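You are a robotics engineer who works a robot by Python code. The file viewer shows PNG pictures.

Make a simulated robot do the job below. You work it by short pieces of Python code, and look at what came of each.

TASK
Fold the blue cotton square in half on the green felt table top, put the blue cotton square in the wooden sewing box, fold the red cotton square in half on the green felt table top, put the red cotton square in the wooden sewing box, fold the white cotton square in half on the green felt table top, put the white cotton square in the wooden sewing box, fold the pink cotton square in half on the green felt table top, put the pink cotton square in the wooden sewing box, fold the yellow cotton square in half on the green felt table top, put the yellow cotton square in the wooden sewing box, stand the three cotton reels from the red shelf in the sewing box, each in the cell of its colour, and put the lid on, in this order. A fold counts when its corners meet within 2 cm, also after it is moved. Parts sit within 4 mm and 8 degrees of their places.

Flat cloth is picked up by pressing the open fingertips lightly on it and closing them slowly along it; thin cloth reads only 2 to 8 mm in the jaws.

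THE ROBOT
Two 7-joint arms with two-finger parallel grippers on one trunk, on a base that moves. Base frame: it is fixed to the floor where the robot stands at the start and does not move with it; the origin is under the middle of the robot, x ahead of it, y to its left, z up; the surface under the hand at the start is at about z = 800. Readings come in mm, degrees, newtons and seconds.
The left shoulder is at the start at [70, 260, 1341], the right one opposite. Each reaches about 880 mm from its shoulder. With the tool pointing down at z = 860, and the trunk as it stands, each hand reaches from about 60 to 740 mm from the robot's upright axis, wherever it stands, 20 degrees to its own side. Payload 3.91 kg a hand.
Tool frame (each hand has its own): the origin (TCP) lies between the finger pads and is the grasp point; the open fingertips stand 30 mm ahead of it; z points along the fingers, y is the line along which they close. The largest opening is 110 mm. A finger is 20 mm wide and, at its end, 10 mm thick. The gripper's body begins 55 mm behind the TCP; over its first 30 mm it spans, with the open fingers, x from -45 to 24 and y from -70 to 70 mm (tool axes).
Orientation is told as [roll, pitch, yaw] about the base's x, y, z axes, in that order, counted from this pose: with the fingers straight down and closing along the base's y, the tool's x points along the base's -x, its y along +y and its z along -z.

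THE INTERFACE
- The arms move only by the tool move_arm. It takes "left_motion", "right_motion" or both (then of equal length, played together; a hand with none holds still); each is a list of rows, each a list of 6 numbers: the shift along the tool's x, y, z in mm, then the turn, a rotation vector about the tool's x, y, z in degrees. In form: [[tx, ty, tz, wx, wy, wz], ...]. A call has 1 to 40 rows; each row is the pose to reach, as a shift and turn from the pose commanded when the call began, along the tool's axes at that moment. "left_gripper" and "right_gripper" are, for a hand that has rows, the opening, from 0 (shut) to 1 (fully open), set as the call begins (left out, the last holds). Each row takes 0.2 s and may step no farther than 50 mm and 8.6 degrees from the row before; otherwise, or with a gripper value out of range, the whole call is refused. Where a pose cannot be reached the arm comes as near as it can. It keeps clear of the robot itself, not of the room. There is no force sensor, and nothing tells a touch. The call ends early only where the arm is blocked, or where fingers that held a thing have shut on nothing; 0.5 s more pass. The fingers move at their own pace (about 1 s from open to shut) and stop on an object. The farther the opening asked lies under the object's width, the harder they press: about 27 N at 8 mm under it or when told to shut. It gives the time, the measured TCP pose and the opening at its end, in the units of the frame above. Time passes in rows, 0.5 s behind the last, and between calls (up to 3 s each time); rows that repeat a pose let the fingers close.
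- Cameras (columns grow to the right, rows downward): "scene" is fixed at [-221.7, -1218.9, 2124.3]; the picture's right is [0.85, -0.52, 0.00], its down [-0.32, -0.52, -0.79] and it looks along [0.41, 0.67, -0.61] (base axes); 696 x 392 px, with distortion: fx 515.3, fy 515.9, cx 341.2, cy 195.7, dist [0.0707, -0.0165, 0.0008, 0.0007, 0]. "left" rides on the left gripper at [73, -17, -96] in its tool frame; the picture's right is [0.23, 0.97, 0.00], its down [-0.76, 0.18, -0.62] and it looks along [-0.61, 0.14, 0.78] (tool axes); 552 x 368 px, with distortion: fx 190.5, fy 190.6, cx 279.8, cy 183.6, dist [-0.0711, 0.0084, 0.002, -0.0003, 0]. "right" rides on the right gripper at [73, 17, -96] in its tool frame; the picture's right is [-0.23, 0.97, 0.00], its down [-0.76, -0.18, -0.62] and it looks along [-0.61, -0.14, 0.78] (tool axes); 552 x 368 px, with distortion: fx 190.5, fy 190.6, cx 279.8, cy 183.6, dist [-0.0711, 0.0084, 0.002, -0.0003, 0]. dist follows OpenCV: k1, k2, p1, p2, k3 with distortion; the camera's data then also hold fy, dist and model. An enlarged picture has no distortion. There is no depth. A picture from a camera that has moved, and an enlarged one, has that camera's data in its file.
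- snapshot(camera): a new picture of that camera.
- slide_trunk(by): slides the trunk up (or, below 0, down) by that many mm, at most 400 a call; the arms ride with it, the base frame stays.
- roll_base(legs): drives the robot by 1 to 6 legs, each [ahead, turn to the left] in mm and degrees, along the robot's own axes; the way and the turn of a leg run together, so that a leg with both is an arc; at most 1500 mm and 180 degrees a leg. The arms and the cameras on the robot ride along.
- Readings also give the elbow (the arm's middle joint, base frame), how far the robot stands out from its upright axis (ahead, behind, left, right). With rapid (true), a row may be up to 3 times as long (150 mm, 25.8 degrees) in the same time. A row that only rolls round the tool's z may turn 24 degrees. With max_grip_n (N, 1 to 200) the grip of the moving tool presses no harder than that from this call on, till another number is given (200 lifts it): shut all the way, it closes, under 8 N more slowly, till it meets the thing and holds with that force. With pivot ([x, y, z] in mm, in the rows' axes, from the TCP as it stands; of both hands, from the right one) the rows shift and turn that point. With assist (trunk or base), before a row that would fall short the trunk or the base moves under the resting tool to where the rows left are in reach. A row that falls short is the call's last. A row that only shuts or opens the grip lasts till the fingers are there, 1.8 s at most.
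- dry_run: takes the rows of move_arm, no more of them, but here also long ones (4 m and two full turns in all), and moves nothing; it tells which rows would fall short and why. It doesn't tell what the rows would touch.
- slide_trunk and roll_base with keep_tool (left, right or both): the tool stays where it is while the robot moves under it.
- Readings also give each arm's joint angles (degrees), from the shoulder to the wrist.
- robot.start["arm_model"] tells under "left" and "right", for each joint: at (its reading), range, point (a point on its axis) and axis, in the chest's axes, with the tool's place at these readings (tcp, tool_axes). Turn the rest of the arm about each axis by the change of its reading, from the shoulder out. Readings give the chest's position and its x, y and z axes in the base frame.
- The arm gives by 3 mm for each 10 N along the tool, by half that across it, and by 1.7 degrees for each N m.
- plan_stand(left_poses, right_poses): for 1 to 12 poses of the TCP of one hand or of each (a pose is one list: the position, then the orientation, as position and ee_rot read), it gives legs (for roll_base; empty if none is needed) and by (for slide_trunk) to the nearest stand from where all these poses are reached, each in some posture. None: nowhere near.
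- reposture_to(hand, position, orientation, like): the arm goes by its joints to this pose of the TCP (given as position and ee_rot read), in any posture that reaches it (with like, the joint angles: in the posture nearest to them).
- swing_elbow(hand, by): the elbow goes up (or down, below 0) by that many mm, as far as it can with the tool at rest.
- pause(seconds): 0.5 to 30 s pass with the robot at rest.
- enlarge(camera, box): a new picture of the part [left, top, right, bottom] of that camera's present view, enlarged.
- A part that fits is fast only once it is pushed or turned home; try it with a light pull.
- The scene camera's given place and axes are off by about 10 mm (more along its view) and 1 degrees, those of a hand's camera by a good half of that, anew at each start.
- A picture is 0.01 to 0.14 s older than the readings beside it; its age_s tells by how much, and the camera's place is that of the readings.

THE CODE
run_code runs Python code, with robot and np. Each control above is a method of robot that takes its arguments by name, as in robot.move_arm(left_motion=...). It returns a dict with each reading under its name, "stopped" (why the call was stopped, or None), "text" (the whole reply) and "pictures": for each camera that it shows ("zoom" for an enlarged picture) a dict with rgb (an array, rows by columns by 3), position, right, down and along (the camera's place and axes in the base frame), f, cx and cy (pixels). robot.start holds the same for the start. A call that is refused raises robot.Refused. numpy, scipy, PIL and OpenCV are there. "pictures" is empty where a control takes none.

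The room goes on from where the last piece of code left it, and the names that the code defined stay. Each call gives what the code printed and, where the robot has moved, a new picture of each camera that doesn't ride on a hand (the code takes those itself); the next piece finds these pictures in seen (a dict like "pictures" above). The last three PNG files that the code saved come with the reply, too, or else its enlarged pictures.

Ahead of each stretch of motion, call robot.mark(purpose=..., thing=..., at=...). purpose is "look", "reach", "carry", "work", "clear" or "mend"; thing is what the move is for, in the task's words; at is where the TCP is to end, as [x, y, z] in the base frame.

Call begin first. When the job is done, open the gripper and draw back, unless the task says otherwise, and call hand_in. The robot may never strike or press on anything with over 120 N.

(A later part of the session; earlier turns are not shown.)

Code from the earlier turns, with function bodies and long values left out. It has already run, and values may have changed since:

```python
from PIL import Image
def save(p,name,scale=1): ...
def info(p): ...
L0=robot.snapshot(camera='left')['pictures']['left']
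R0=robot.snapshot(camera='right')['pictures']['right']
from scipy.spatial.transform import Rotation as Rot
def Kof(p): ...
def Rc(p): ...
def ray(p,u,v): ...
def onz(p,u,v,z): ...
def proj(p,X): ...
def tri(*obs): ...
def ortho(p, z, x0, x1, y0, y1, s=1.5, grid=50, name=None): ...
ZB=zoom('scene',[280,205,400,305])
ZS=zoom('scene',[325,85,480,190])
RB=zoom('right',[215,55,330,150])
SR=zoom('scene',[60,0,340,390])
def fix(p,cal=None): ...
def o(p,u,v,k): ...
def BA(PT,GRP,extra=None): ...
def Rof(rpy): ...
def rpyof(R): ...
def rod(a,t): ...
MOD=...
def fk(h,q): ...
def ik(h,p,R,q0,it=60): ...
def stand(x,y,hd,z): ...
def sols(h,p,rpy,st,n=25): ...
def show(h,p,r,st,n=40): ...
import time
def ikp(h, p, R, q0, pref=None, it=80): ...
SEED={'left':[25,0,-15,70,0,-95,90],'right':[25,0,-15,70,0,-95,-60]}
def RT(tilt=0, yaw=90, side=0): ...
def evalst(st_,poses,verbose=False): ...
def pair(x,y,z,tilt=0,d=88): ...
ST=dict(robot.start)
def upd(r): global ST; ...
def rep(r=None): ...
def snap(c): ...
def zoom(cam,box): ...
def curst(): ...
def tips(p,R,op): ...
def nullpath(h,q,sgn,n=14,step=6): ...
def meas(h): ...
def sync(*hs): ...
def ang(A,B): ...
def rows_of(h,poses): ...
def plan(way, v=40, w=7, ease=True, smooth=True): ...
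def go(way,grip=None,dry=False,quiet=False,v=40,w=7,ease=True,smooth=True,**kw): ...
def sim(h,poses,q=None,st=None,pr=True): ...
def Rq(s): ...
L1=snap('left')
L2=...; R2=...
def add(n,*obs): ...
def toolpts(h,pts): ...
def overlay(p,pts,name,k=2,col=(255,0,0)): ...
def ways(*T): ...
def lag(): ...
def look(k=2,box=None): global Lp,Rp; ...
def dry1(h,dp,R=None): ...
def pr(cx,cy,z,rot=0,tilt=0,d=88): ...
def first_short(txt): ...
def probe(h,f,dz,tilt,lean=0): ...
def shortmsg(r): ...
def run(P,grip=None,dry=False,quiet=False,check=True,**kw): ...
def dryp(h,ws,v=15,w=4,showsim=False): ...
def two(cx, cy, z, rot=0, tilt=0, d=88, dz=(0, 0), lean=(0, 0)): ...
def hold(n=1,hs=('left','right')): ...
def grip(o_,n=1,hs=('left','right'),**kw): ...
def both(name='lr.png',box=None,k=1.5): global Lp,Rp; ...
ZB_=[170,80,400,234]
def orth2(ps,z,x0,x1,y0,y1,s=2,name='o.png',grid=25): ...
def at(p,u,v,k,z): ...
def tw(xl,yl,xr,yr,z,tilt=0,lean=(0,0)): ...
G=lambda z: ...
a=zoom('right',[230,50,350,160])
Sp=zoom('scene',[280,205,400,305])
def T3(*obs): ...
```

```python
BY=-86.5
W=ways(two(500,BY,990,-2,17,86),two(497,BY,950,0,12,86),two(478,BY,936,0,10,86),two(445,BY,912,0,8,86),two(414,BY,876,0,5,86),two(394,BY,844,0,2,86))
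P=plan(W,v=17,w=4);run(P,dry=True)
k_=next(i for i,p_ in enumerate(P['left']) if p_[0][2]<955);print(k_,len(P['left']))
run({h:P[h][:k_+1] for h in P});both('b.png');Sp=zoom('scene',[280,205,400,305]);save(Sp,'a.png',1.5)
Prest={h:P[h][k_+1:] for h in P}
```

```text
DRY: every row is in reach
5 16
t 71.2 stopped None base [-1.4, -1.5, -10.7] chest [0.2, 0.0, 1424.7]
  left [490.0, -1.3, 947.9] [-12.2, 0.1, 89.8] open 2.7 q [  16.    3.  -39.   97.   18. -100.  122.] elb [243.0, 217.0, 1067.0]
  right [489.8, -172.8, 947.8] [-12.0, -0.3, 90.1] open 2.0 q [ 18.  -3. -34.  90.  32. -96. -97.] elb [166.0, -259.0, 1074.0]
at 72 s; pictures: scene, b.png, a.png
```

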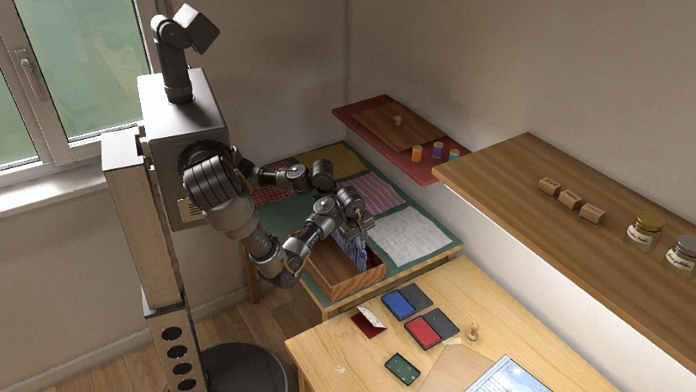

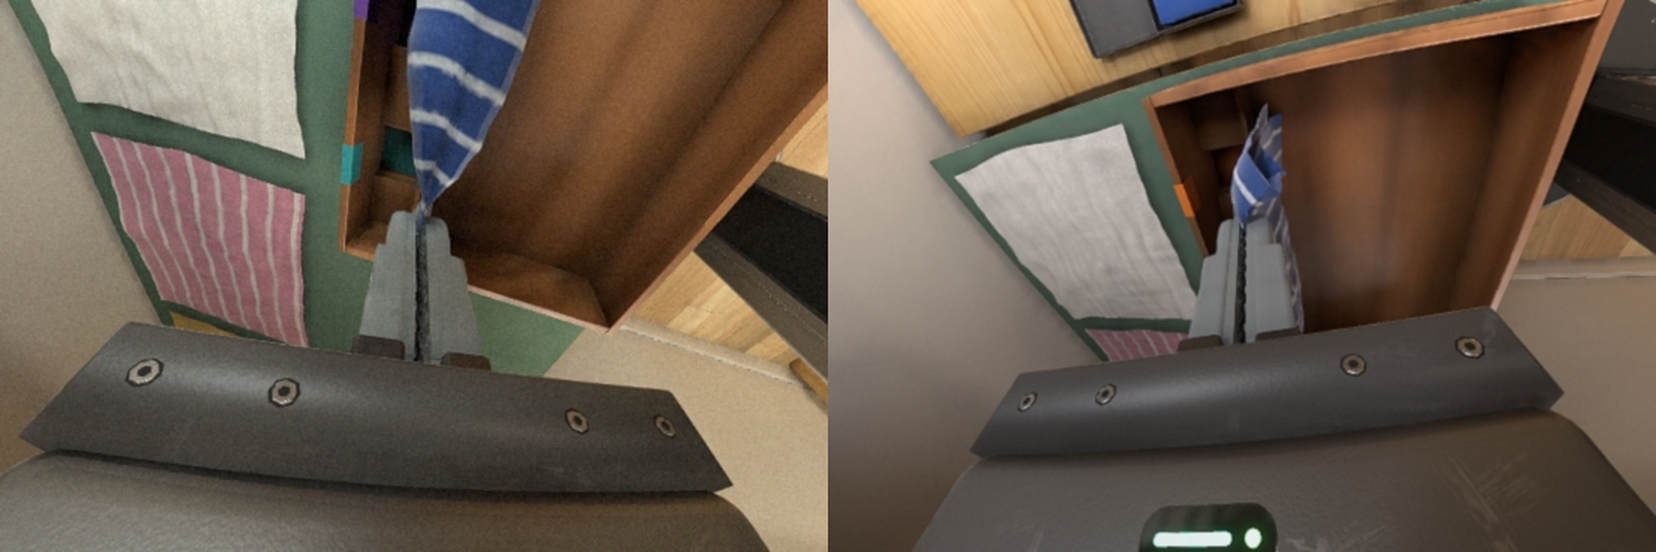

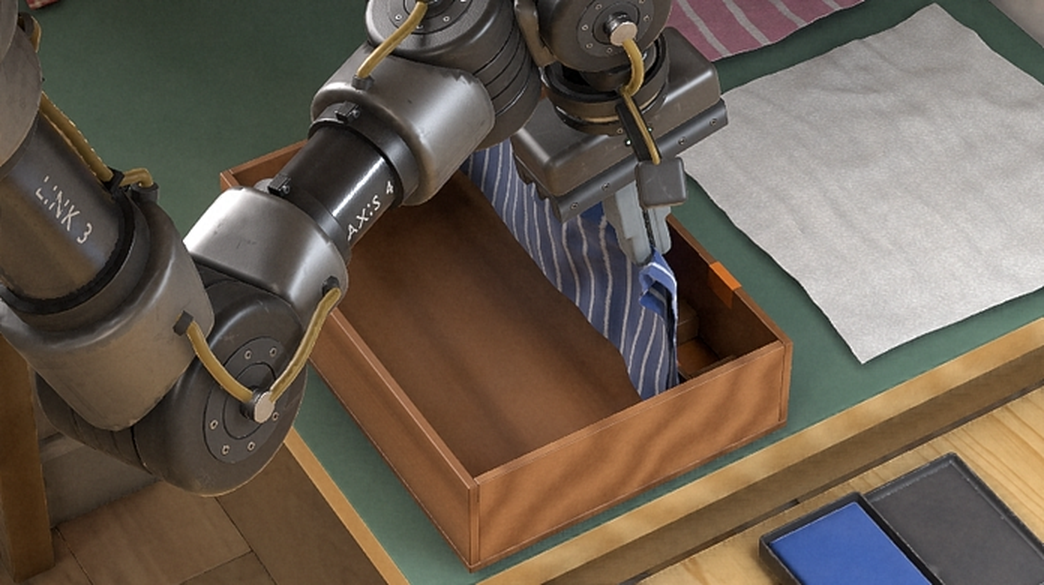

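```python
run(Prest);print(lag());both('b.png');Sp=zoom('scene',[280,205,400,305]);save(Sp,'a.png',1.5);orth2([Lp,Rp],813,330,530,-250,70,2.4)
```

```text
t 74.2 stopped None base [-1.4, -1.5, -10.7] chest [-0.4, -0.0, 1424.8]
  left [392.6, -1.2, 844.4] [-1.9, 0.2, 89.9] open 2.7 q [  4.  -1. -37.  89.  19. -92. 119.] elb [162.0, 210.0, 1049.0]
  right [393.2, -172.2, 845.4] [-2.1, 0.0, 90.2] open 2.0 q [  6.  -3. -32.  86.  29. -91. -98.] elb [93.0, -247.0, 1053.0]
{'left': [-0.4, -0.7, 0.4, 2.7], 'right': [0.2, 0.3, 1.4, 2.0]}
at 74 s; pictures: scene, b.png, a.png, o.png
```

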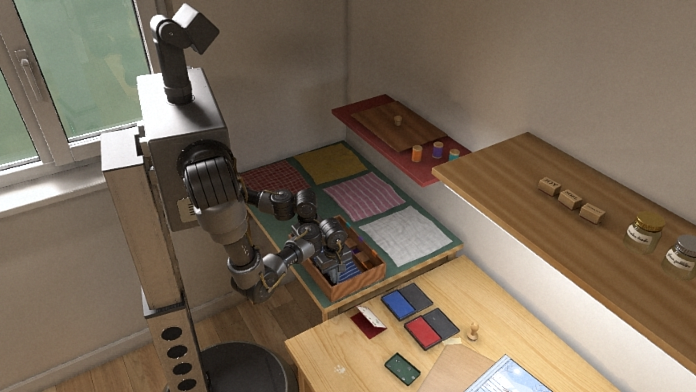

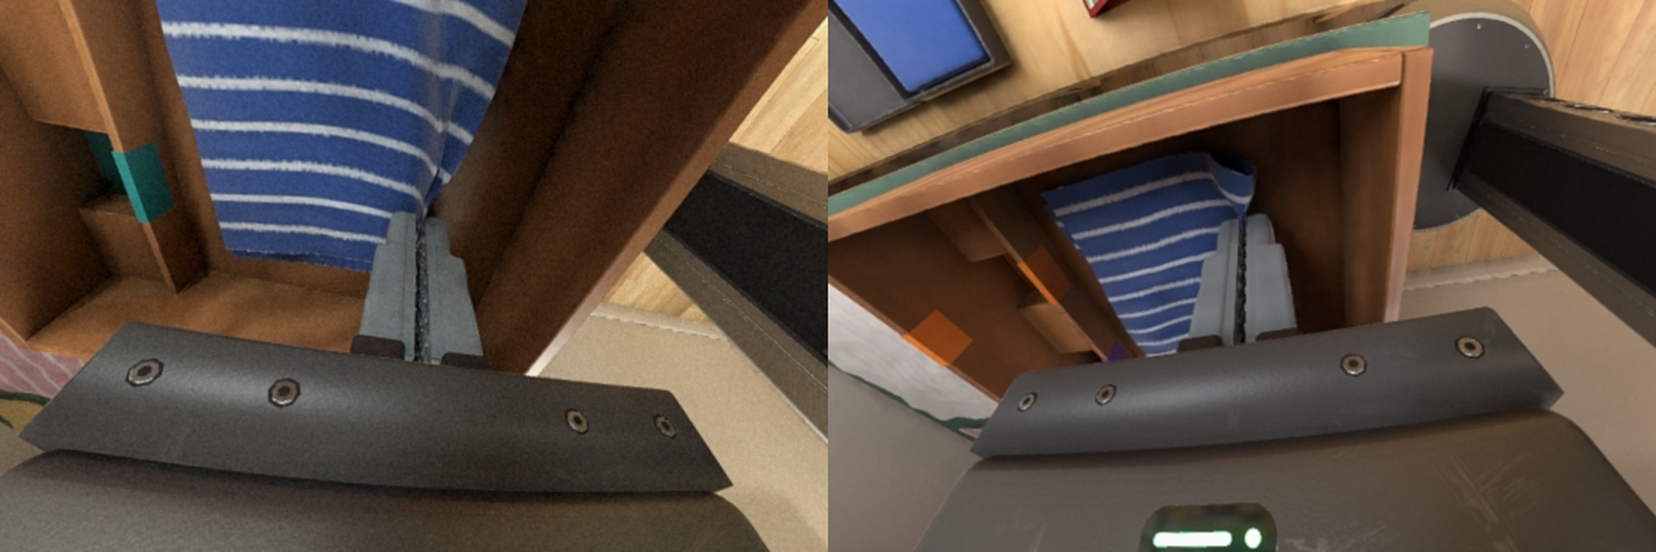

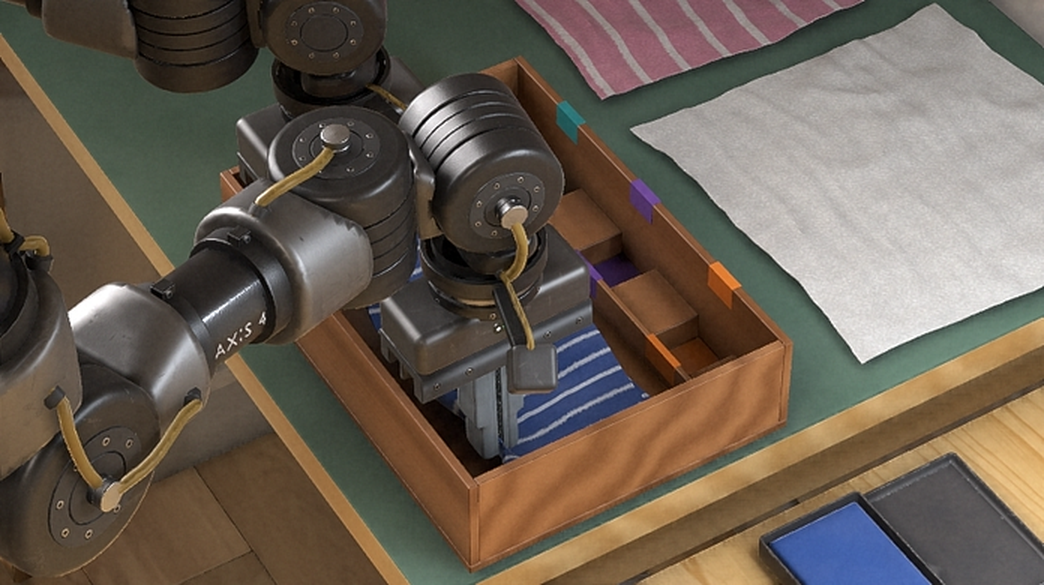

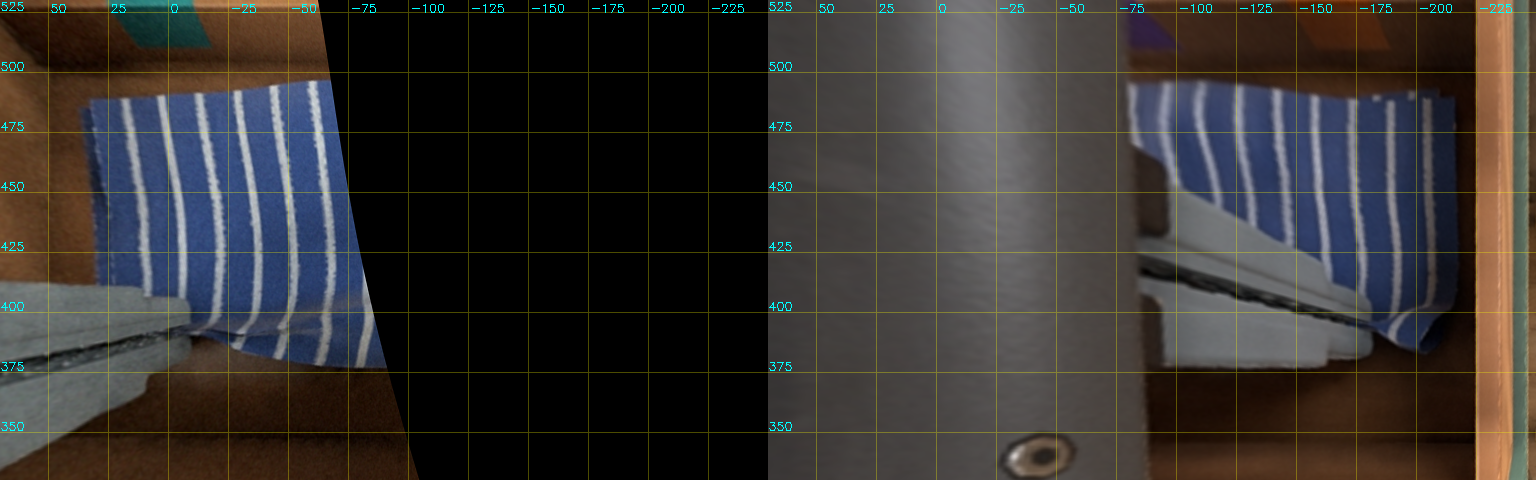

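```python
robot.mark(purpose='clear',thing='blue cotton square',at=[415,10,945])
T0=two(394,BY,845,0,2,86)
P=plan(ways(two(394,BY,880,0,3,86),two(405,-82,915,-3,6,86),two(420,-78,945,-8,10,86)),v=25)
run({h:[T0[h]]+P[h] for h in P},grip={'left':36,'right':36})
both('b.png');Sp=zoom('scene',[280,205,400,305]);save(Sp,'a.png',1.5)
orth2([zoom('left',[130,0,460,220]),zoom('right',[150,30,420,220])],813,330,530,-250,70,2.4)
print('desk leg foot',at(R0,480,92,2,0),'table leg foot',at(R0,512,120,2,0),'left leg',at(SR,530,606,2,0),at(R0,790,72,2,0))
print('base rim',[at(R0,u,v,2,z).round(0) for u,v in((560,92),(452,10),(643,10)) for z in (100,200,300)])
print('wall foot',at(R0,760,40,2,0),at(R0,745,30,2,0),at(L2,900,345,2,100),at(L2,1060,405,2,100))
```

```text
t 76.1 stopped None base [-1.4, -1.5, -10.7] chest [0.2, -0.0, 1424.4]
  left [426.5, 7.3, 945.2] [-10.0, -0.2, 82.2] open 35.5 q [  10.    6.  -44.  106.   18. -103.  119.] elb [208.0, 245.0, 1056.0]
  right [402.9, -162.7, 944.7] [-10.1, -0.2, 82.1] open 35.9 q [  14.    7.  -50.  104.   38. -103.  -80.] elb [123.0, -313.0, 1062.0]
desk leg foot [ 219.6 -295.3    0. ] table leg foot [ 329.2 -212.7    0. ] left leg [340.7 569.9   0. ] [383.6 758.9   0. ]
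base rim [array([282., -25., 100.]), array([280., -24., 200.]), array([277., -23., 300.]), array([  -2., -288.,  100.]), array([  15., -269.,  200.]), array([  32., -250.,  300.]), array([128., 263., 100.]), array([136., 244., 200.]), array([144., 226., 300.])]
wall foot [272.8 651.9   0. ] [236.3 602.    0. ] [-407.7  553.8  100. ] [-955.1  565.3  100. ]
at 76 s; pictures: scene, b.png, a.png, o.png
```

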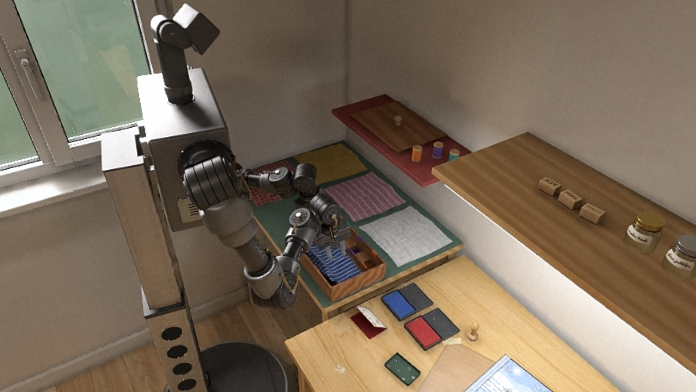

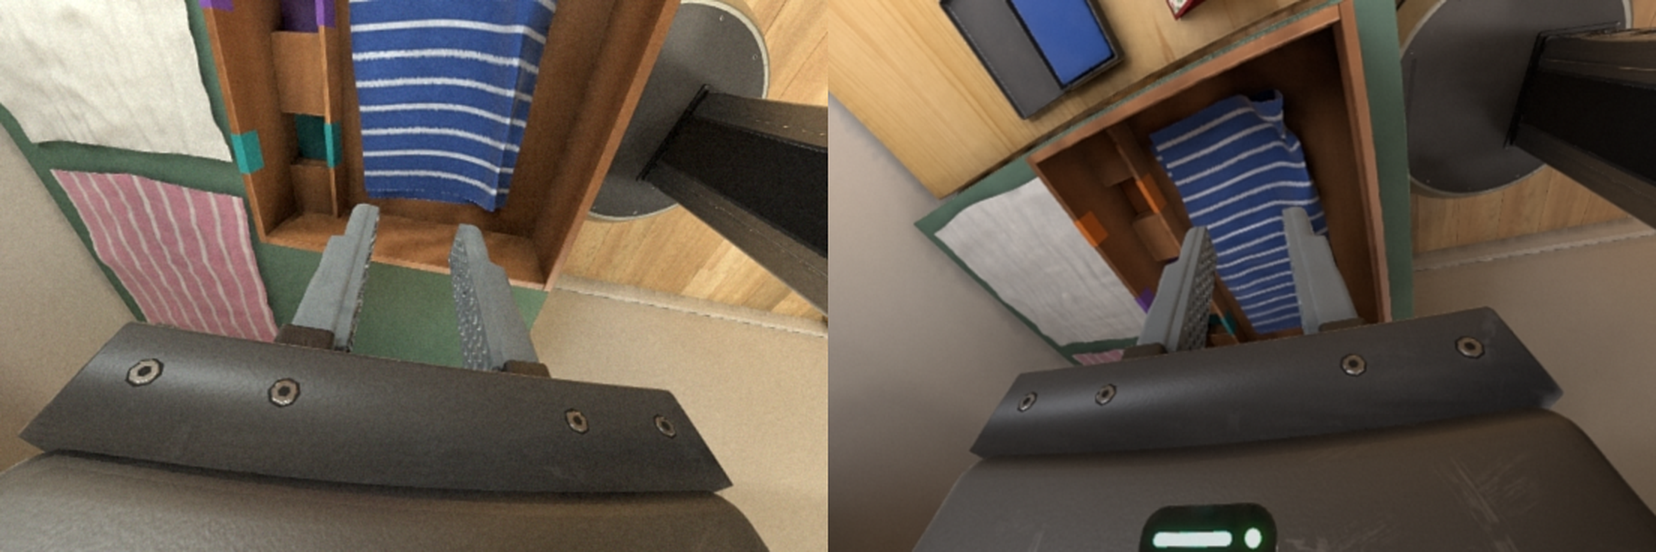

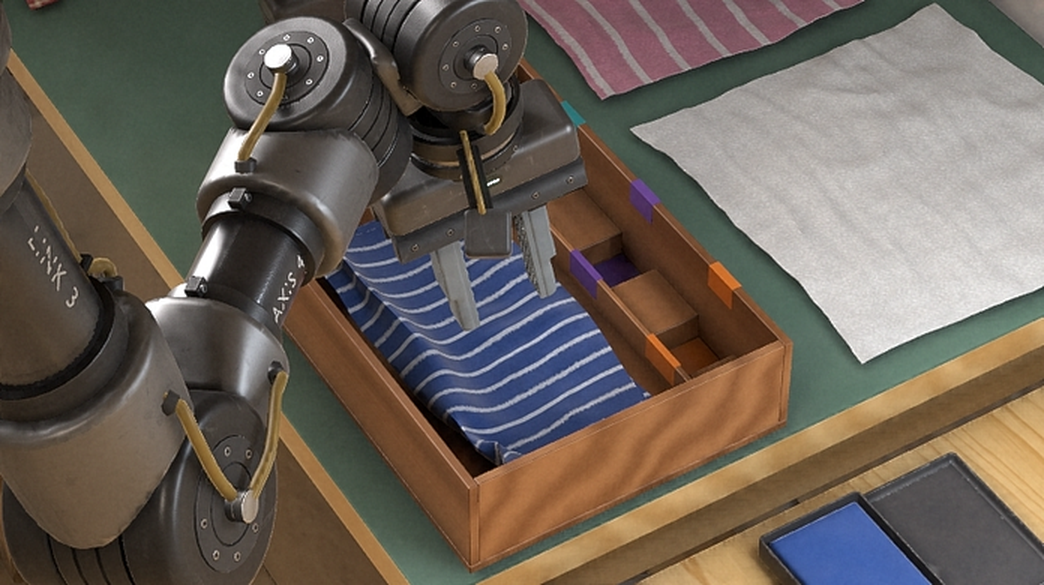

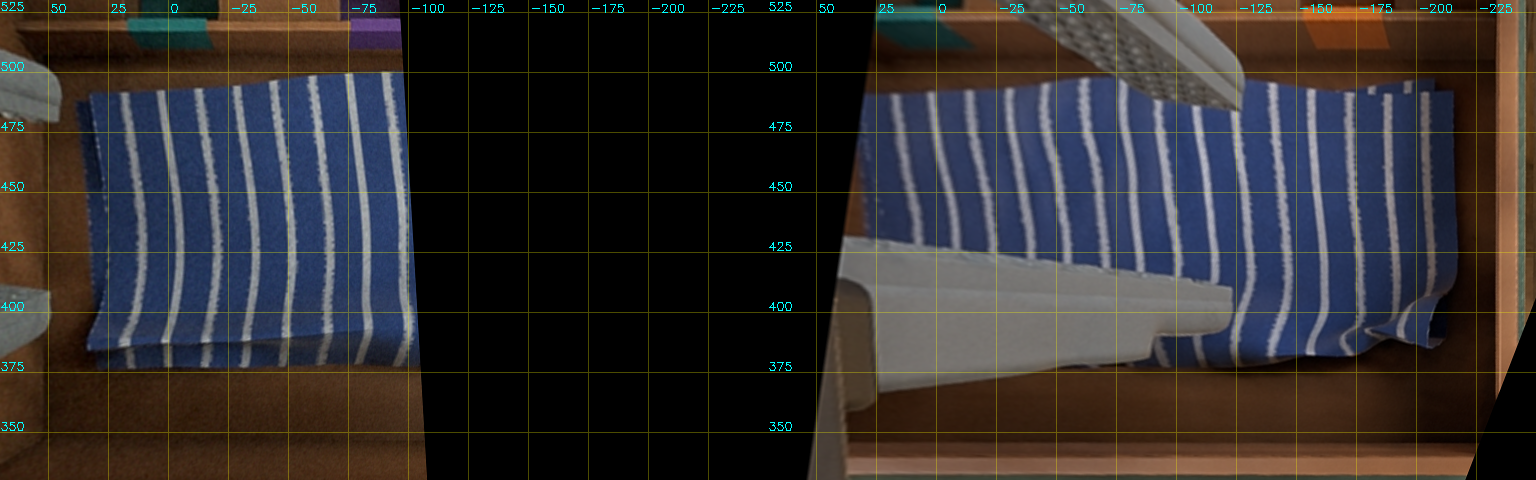

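```python
def segd(x,a,b):
    t=np.clip((x-a)@(b-a)/((b-a)@(b-a)),0,1);return np.linalg.norm(x-a-t*(b-a))
def camgap(h,q):
    t,R,P,A=fk(h,q);cp=t+R@[73,17 if h=='right' else -17,-96]
    return segd(cp,P[3],P[4]),np.linalg.norm(cp-P[4])
for q in ([21,-8,-49,90,10,-105,-39],[22,-8,-52,86,26,-104,-52],[19,6,-69,98,46,-104,-44],[19,2,-48,98,28,-108,-47],[19,2,-38,107,28,-109,-56],None,[16,-6,-28,98,6,-113,-42],[22,4,-50,100,28,-111,-44],[22,6,-55,99,29,-106,-40],[20,3,-49,99,28,-109,-45]):
    print(q,np.round(camgap('right',q),0) if q else '')
from scipy.optimize import minimize
def best_posture(h,p,R,st,q0=None):
    # the posture on the self-motion curve with the largest worst margin (elbow-down family)
    c,Rs=st;pl=Rs.T@(p-c);Rl=Rs.T@R
    q,mg=ikp(h,pl,Rl,SEED[h] if q0 is None else q0)
    if mg==-99: return q,-99
    rg=MOD[h]['rng']
    def mar(q): return min(np.minimum(q-rg[:,0],rg[:,1]-q).min(),(camgap(h,q)[0]-CG)/1.5)
    out=[(mar(q),q)]
    for sg in (1,-1):
        qq=q.copy();prev=None
        for i in range(9):
            t,Rt,P,A=fk(h,qq);J=np.vstack([np.cross(A,t-P).T/300,A.T]);v=np.linalg.svd(J)[2][-1]
            v=v*np.sign(v[4])*sg if prev is None else v*np.sign(v@prev)
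            prev=v;qq=qq+10*v
            for _ in range(2):
                t,Rt,P,A=fk(h,qq);J=np.vstack([np.cross(A,t-P).T/300,A.T]);qq=qq+np.degrees(np.linalg.pinv(J)@np.r_[(pl-t)/300,Rot.from_matrix(Rl@Rt.T).as_rotvec()])
            if abs(qq[4])<62: out.append((mar(qq),qq.copy()))
    m,q=max(out,key=lambda x:x[0]);return q,m
```

```text
[21, -8, -49, 90, 10, -105, -39] [81. 81.]
[22, -8, -52, 86, 26, -104, -52] [90. 90.]
[19, 6, -69, 98, 46, -104, -44] [82. 85.]
[19, 2, -48, 98, 28, -108, -47] [80. 82.]
[19, 2, -38, 107, 28, -109, -56] [86. 88.]
None 
[16, -6, -28, 98, 6, -113, -42] [72. 74.]
[22, 4, -50, 100, 28, -111, -44] [73. 77.]
[22, 6, -55, 99, 29, -106, -40] [79. 81.]
[20, 3, -49, 99, 28, -109, -45] [77. 80.]
at 76 s; pictures: none, as the robot has not moved
```

```python
CG=80
def ev(st_,Ts,verbose=False):
    st=stand(*st_);m=[]
    for T in Ts:
        for h in T:
            q,mg=best_posture(h,T[h][0],T[h][1],st);m.append(round(mg))
            if verbose:
                P=fk(h,q)[2]@st[1].T+st[0];print(h,T[h][0].round(0),q.round(0),round(mg),'elb',P[3].round(0),'j5',P[4].round(0),'j6',P[5].round(0))
    return m
RED=[two(465,462,829,0,0,84,lean=(4,4)),two(485,450,943,0,10,84,lean=(12,15)),two(385,450,838,0,5,84,lean=(4,4)),two(372,450,829,0,0,84,lean=(4,4))]
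t0=time.time();res=[]
for (x,y) in [(80,80),(120,120),(60,110),(90,150),(40,160),(70,190)]:
    b=np.degrees(np.arctan2(455-y,430-x))
    for dh in (-8,-3,2):
        for z in (1350,1400):
            m=ev((x,y,b+dh,z),RED);res.append((min(m),x,y,round(b+dh),z,m))
for r_ in sorted(res,reverse=True)[:16]: print(r_)
print(time.time()-t0)
```

```text
(4, 120, 120, 44, 1400, [6, 4, 4, 4, 9, 9, 8, 5])
(4, 90, 150, 39, 1400, [6, 4, 5, 8, 9, 9, 7, 5])
(3, 120, 120, 39, 1400, [10, 3, 9, 6, 9, 6, 9, 3])
(3, 90, 150, 34, 1400, [9, 3, 10, 11, 9, 6, 10, 3])
(3, 70, 190, 33, 1400, [7, 3, 8, 12, 8, 10, 8, 6])
(3, 70, 190, 28, 1400, [9, 3, 13, 11, 10, 7, 11, 4])
(3, 40, 160, 34, 1400, [5, 5, 4, 10, 10, 6, 8, 3])
(2, 70, 190, 38, 1400, [2, 4, 3, 10, 7, 12, 6, 8])
(1, 70, 190, 28, 1350, [5, 1, 6, 1, 14, 3, 12, 6])
(1, 60, 110, 40, 1400, [1, 5, 3, 11, 11, 5, 9, 2])
(1, 60, 110, 35, 1400, [9, 3, 6, 6, 12, 2, 11, 1])
(1, 40, 160, 34, 1350, [3, 1, 6, 3, 7, 5, 8, 6])
(1, 40, 160, 29, 1400, [11, 3, 8, 5, 11, 4, 9, 1])
(0, 90, 150, 44, 1400, [0, 4, 1, 6, 8, 11, 6, 8])
(0, 80, 80, 39, 1400, [7, 3, 6, 7, 13, 1, 12, 0])
(0, 60, 110, 40, 1350, [4, 0, 2, 0, 5, 4, 6, 3])
5.6688148975372314
at 76 s; pictures: none, as the robot has not moved
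```

```python
A_=[];b_=[]
for p,u,v,k_ in [(ZS,211,10,1.5),(ZS,210,280,1.5),(L1,580,482,2),(L1,640,400,2),(L2,0,466,2),(L2,70,425,2),(L0,650,430,2)]:
    pf=fix(p);r_=ray(pf,*o(p,u,v,k_)[1:]);n=np.array([-r_[1],r_[0]]);n/=np.linalg.norm(n);A_.append(n);b_.append(n@pf['position'][:2])
s_=np.linalg.lstsq(np.array(A_),np.array(b_),rcond=None)[0];print(s_,np.array(A_)@s_-b_)
ortho(fix(L0),805,300,900,300,640,1.5,25,name='o.png')
```

```text
[928.3 612.8] [-0.4  0.6 -2.2 -1.4  2.9  0.6 -0. ]
at 76 s; pictures: o.png
```

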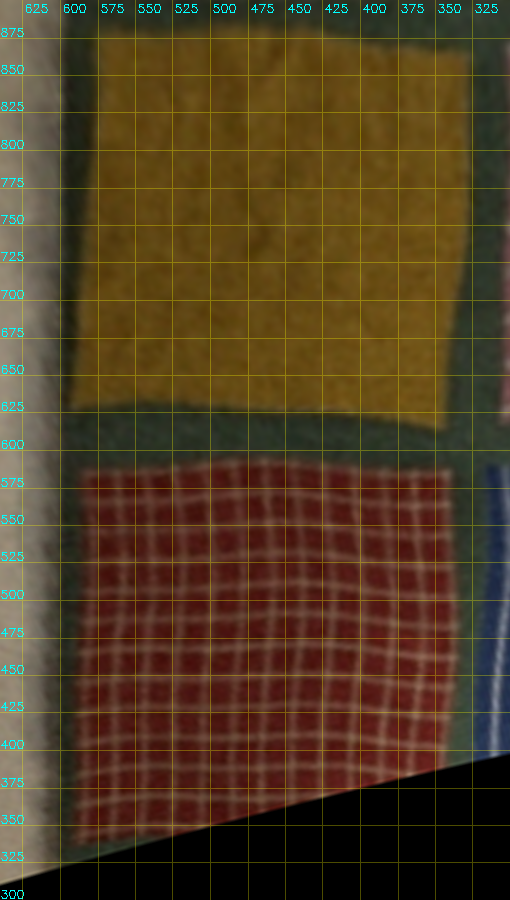

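```python
def legs_to(x,y,hd,pose=None):
    # turn, then one arc that ends at the given place and heading
    x0,y0,h0=pose or ST['robot x, y, heading'];d=np.hypot(x-x0,y-y0);b=np.degrees(np.arctan2(y-y0,x-x0))
    a=hd-b;L=d if abs(a)<1e-3 else d*np.radians(a)/np.sin(np.radians(a))
    return [[0,float(b-a-h0)],[float(L),float(2*a)]]
robot.mark(purpose='reach',thing='red cotton square',at=[463,542,828])
lg=legs_to(105,130,40);print(lg)
upd(robot.roll_base(legs=lg));print(ST['text']);sync()
both('b.png');orth2([Lp,Rp],805,300,640,300,640,2.2)
```

```text
[[0, 72.7455923172591], [170.20236704749223, -22.045592317259093]]
t: 81.5
left_position: [359.6, 466.0, 945.1]
left_ee_rot: [-9.9, 0.0, 133.1]
left_opening: 35.5
left_joint angles: [9.9, 5.9, -43.0, 106.2, 18.1, -103.3, 117.9]
left_elbow: [38.0, 442.0, 1056.0]
right_position: [477.9, 341.4, 944.8]
right_ee_rot: [-10.0, -0.2, 133.6]
right_opening: 35.9
right_joint angles: [13.7, 7.2, -49.8, 104.2, 37.3, -103.2, -79.5]
right_elbow: [422.0, 30.0, 1062.0]
trunk travel left (down, up): [-934.0, 6.0]
robot x, y, heading: [101.4, 126.1, 41.1]
stands out: [470.0, 280.0, 350.0, 360.0]
chest position: [99.2, 127.8, 1424.4]
chest axes: [[0.7573, 0.6531, 0.001], [-0.6531, 0.7573, -0.0003], [-0.001, -0.0004, 1.0]]
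at 81 s; pictures: scene, b.png, o.png
```

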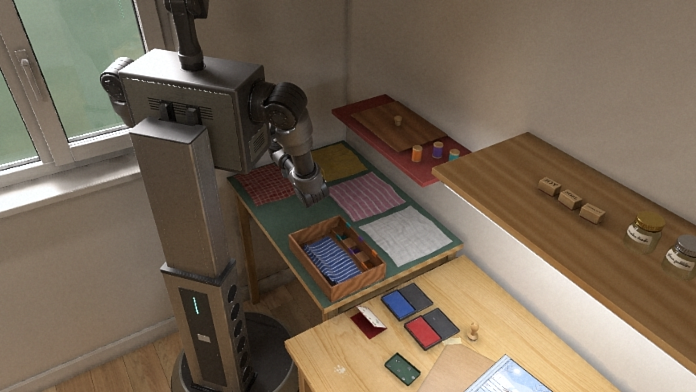

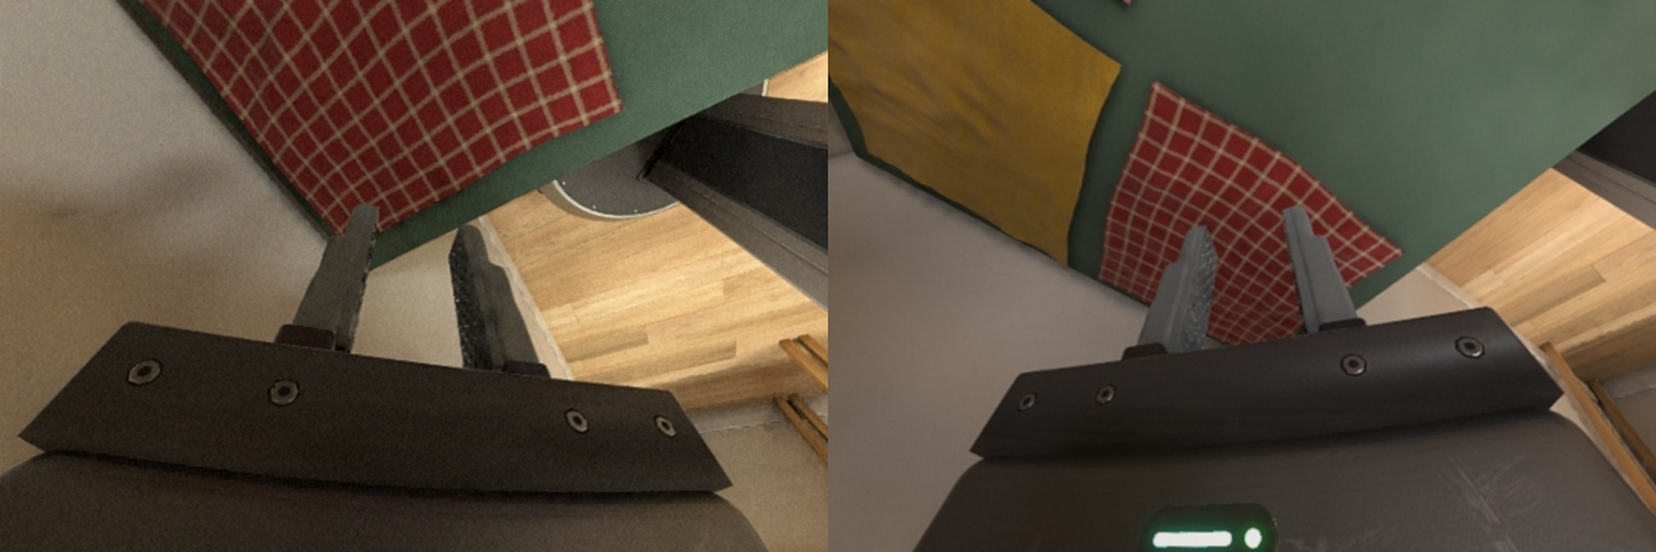

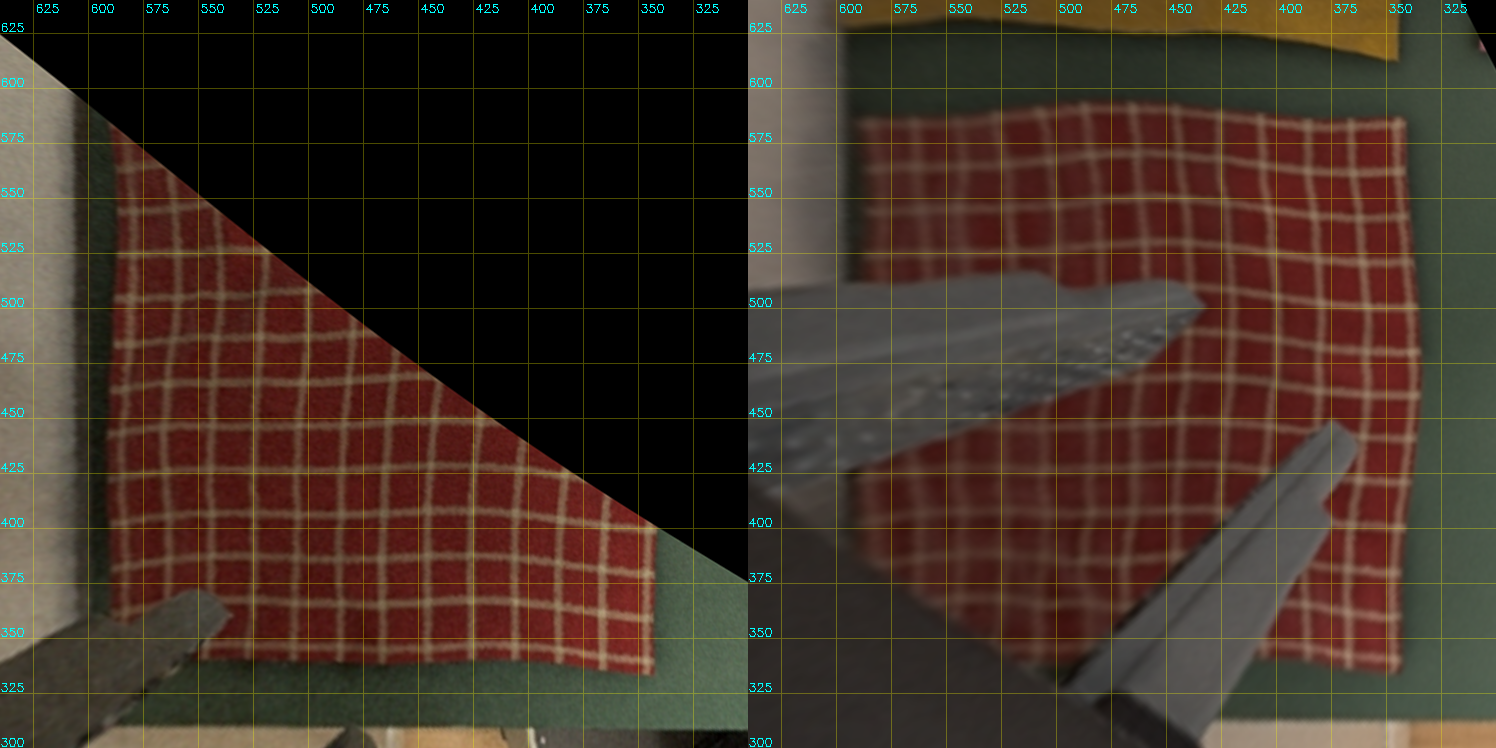

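```python
def dryseq(Ts,v=48,w=8,pr=True):
    # long rows: one row per waypoint
    W=ways(*Ts);r=robot.dry_run(**{h+'_motion':rows_of(h,W[h]) for h in W});print('DRY',r['text'][:600])
    if pr:
        for h in W:
            P=plan({h:W[h]},v=20,w=4,ease=False,smooth=False)[h];o_=sim(h,P,pr=False)
            print(h,'elb ymax',max(x[1][3][1] for x in o_).round(0),'elb zmin',min(x[1][3][2] for x in o_).round(0),'end q',o_[-1][0].round(0))
    return 'every row' in r['text']
RP=lambda z,**k: two(462.3,459,z,-0.8,0,83,lean=(3,0))
seq=[two(450,440,890,15,4,84,lean=(3,3)),RP(850),RP(828),two(470,455,870,0,3,83,lean=(6,5)),two(487,445,943,0,10,83,lean=(12,15)),two(470,445,930,0,10,83,lean=(12,15)),two(432,445,903,0,8,83,lean=(9,11)),two(398,445,870,0,6,83,lean=(6,6)),two(378,445,837,0,4,83,lean=(3,2)),two(370,445,865,0,2,83,lean=(5,5)),two(364,445,829,0,0,83,lean=(3,0)),two(395,440,880,5,5,83,lean=(5,6)),two(430,430,950,22,14,83,lean=(5,8)),two(440,425,1015,41,20,83)]
dryseq(seq)
```

```text
DRY every row is in reach
left elb ymax 467.0 elb zmin 1055.0 end q [  10.    3.  -33.  116.  -11. -106.  134.]
right elb ymax 88.0 elb zmin 1049.0 end q [   8.   -2.  -25.  115.  -27. -106.  -40.]
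at 81 s; pictures: scene
```

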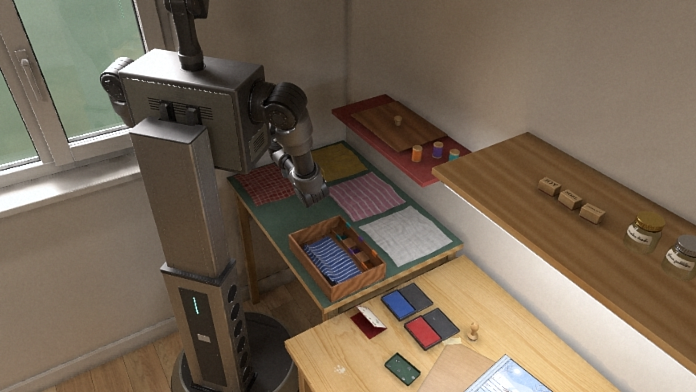

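```python
P=plan(ways(seq[0],RP(848),RP(836)),v=30,w=6);T=RP(828);Tm=RP(831.5)
run({h:P[h]+[Tm[h],T[h]] for h in P},grip={'left':55,'right':55});print(lag())
def orthLR(xr,yl,yr,z=805,s=2.4,name='o.png',pics=None):
    ps=pics or [(snap('left'),snap('right'))];ims=[]
    for l_,r_ in ps: ims+= [ortho(fix(l_),z,*xr,*yl,s,25),ortho(fix(r_),z,*xr,*yr,s,25)]
    Image.fromarray(np.hstack(ims)).save(name)
pa=(snap('left'),snap('right'));both('b.png')
orthLR((310,610),(480,610),(325,455),pics=[pa])
```

```text
t 84.8 stopped None base [101.4, 126.0, 41.1] chest [98.5, 126.6, 1425.2]
  left [463.9, 541.1, 831.8] [0.0, -3.2, 89.5] open 54.2 q [ 28.  -9. -23.  51.  -2. -78.  75.] elb [179.0, 446.0, 1109.0]
  right [461.7, 376.6, 830.9] [-0.1, -0.1, 89.2] open 55.0 q [ 11.  -8. -32.  74.  17. -87. -33.] elb [353.0, 92.0, 1065.0]
{'left': [0.5, 0.7, 3.8, 54.2], 'right': [0.6, 0.6, 2.9, 55.0]}
at 85 s; pictures: scene, b.png, o.png
```

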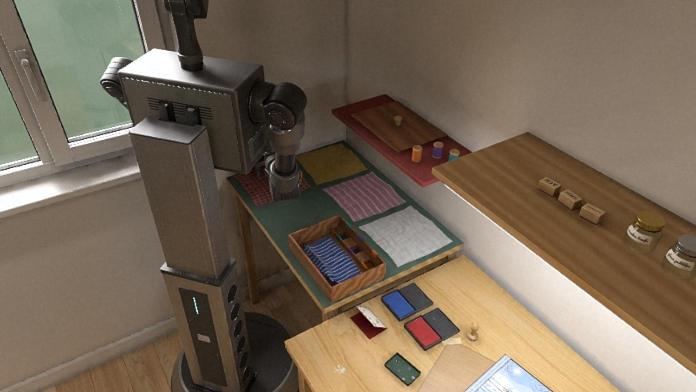

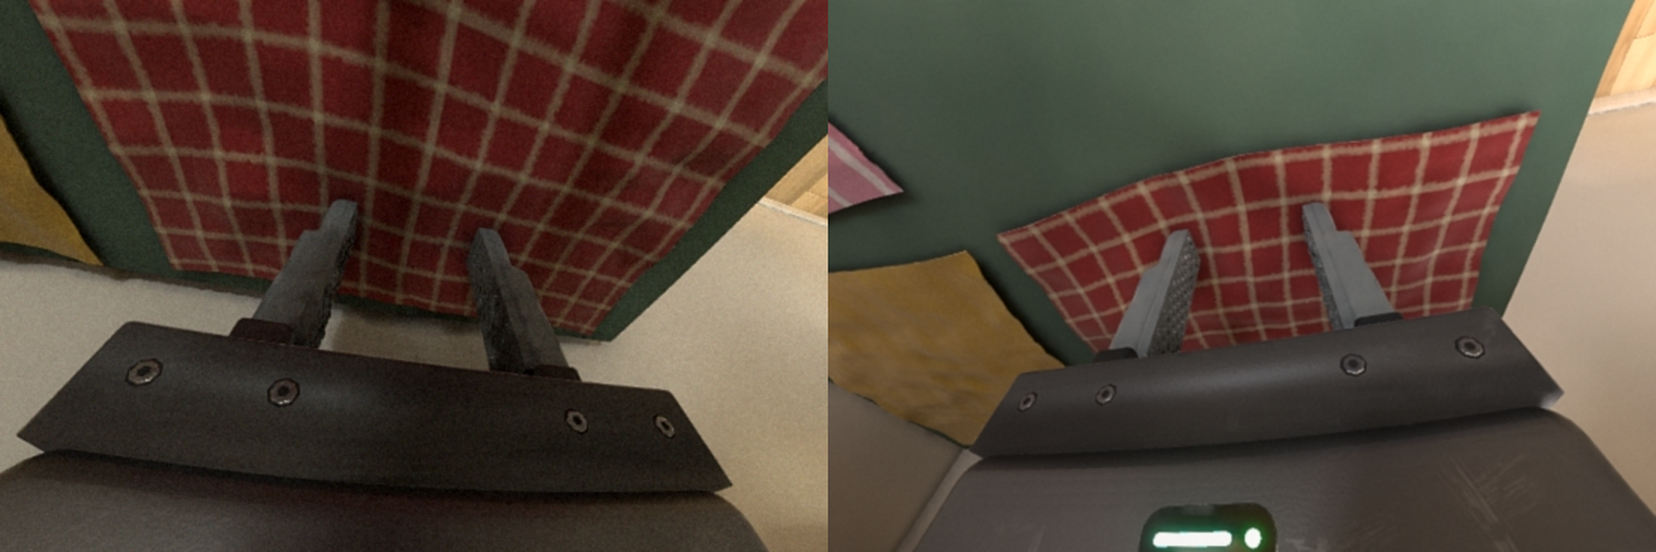

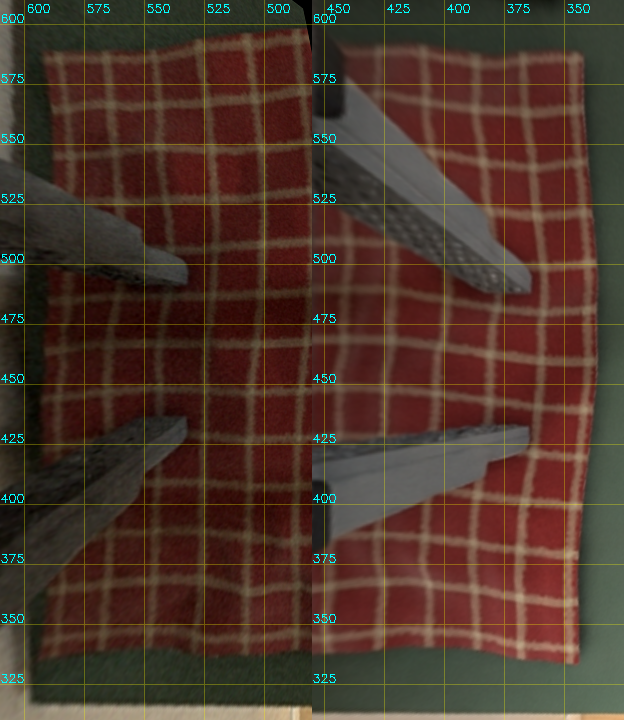

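```python
robot.mark(purpose='work',thing='red cotton square',at=[463,541,828])
grip(42);grip(29);print(lag());pb=(snap('left'),snap('right'));both('b.png',ZB_)
orthLR((310,610),(480,610),(325,455),pics=[pa,pb])
```

```text
{'left': [1.4, 0.4, 3.7, 29.6], 'right': [0.6, 1.3, 2.9, 29.6]}
at 87 s; pictures: scene, b.png, o.png
```

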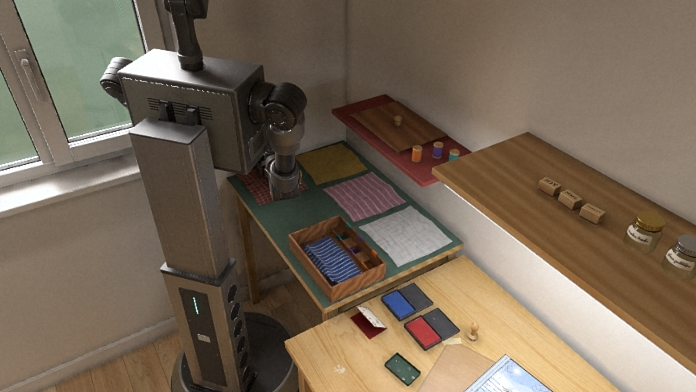

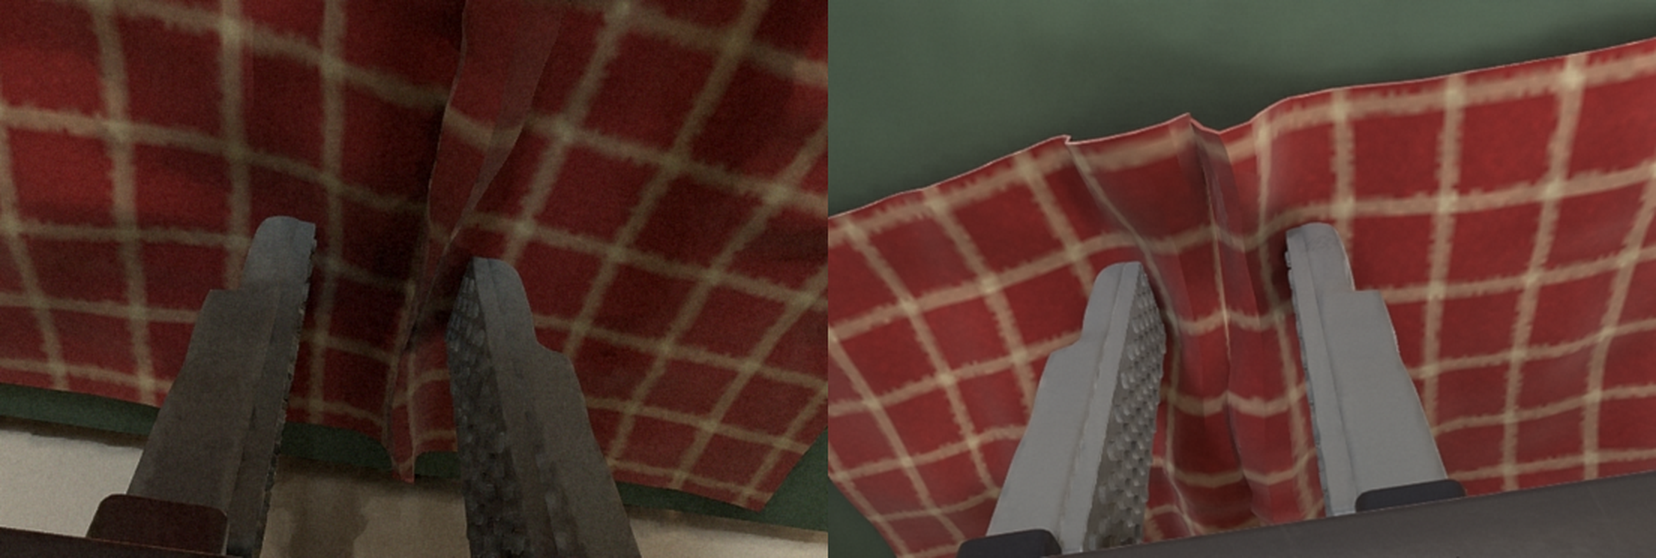

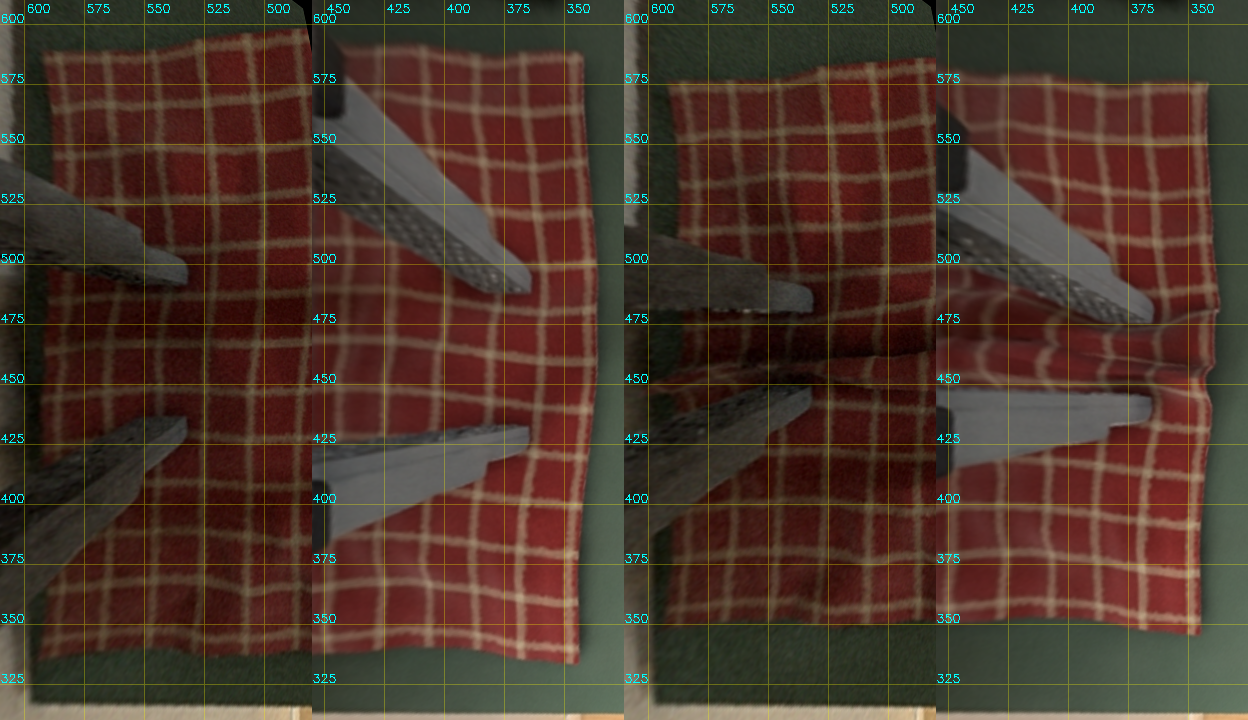

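```python
grip(16);grip(0,2);print(lag());pb=(snap('left'),snap('right'));both('b.png',ZB_)
orthLR((310,610),(480,610),(325,455),pics=[pb])
```

```text
{'left': [1.4, 0.4, 3.8, 2.3], 'right': [0.5, 1.0, 2.9, 2.0]}
at 89 s; pictures: scene, b.png, o.png
```

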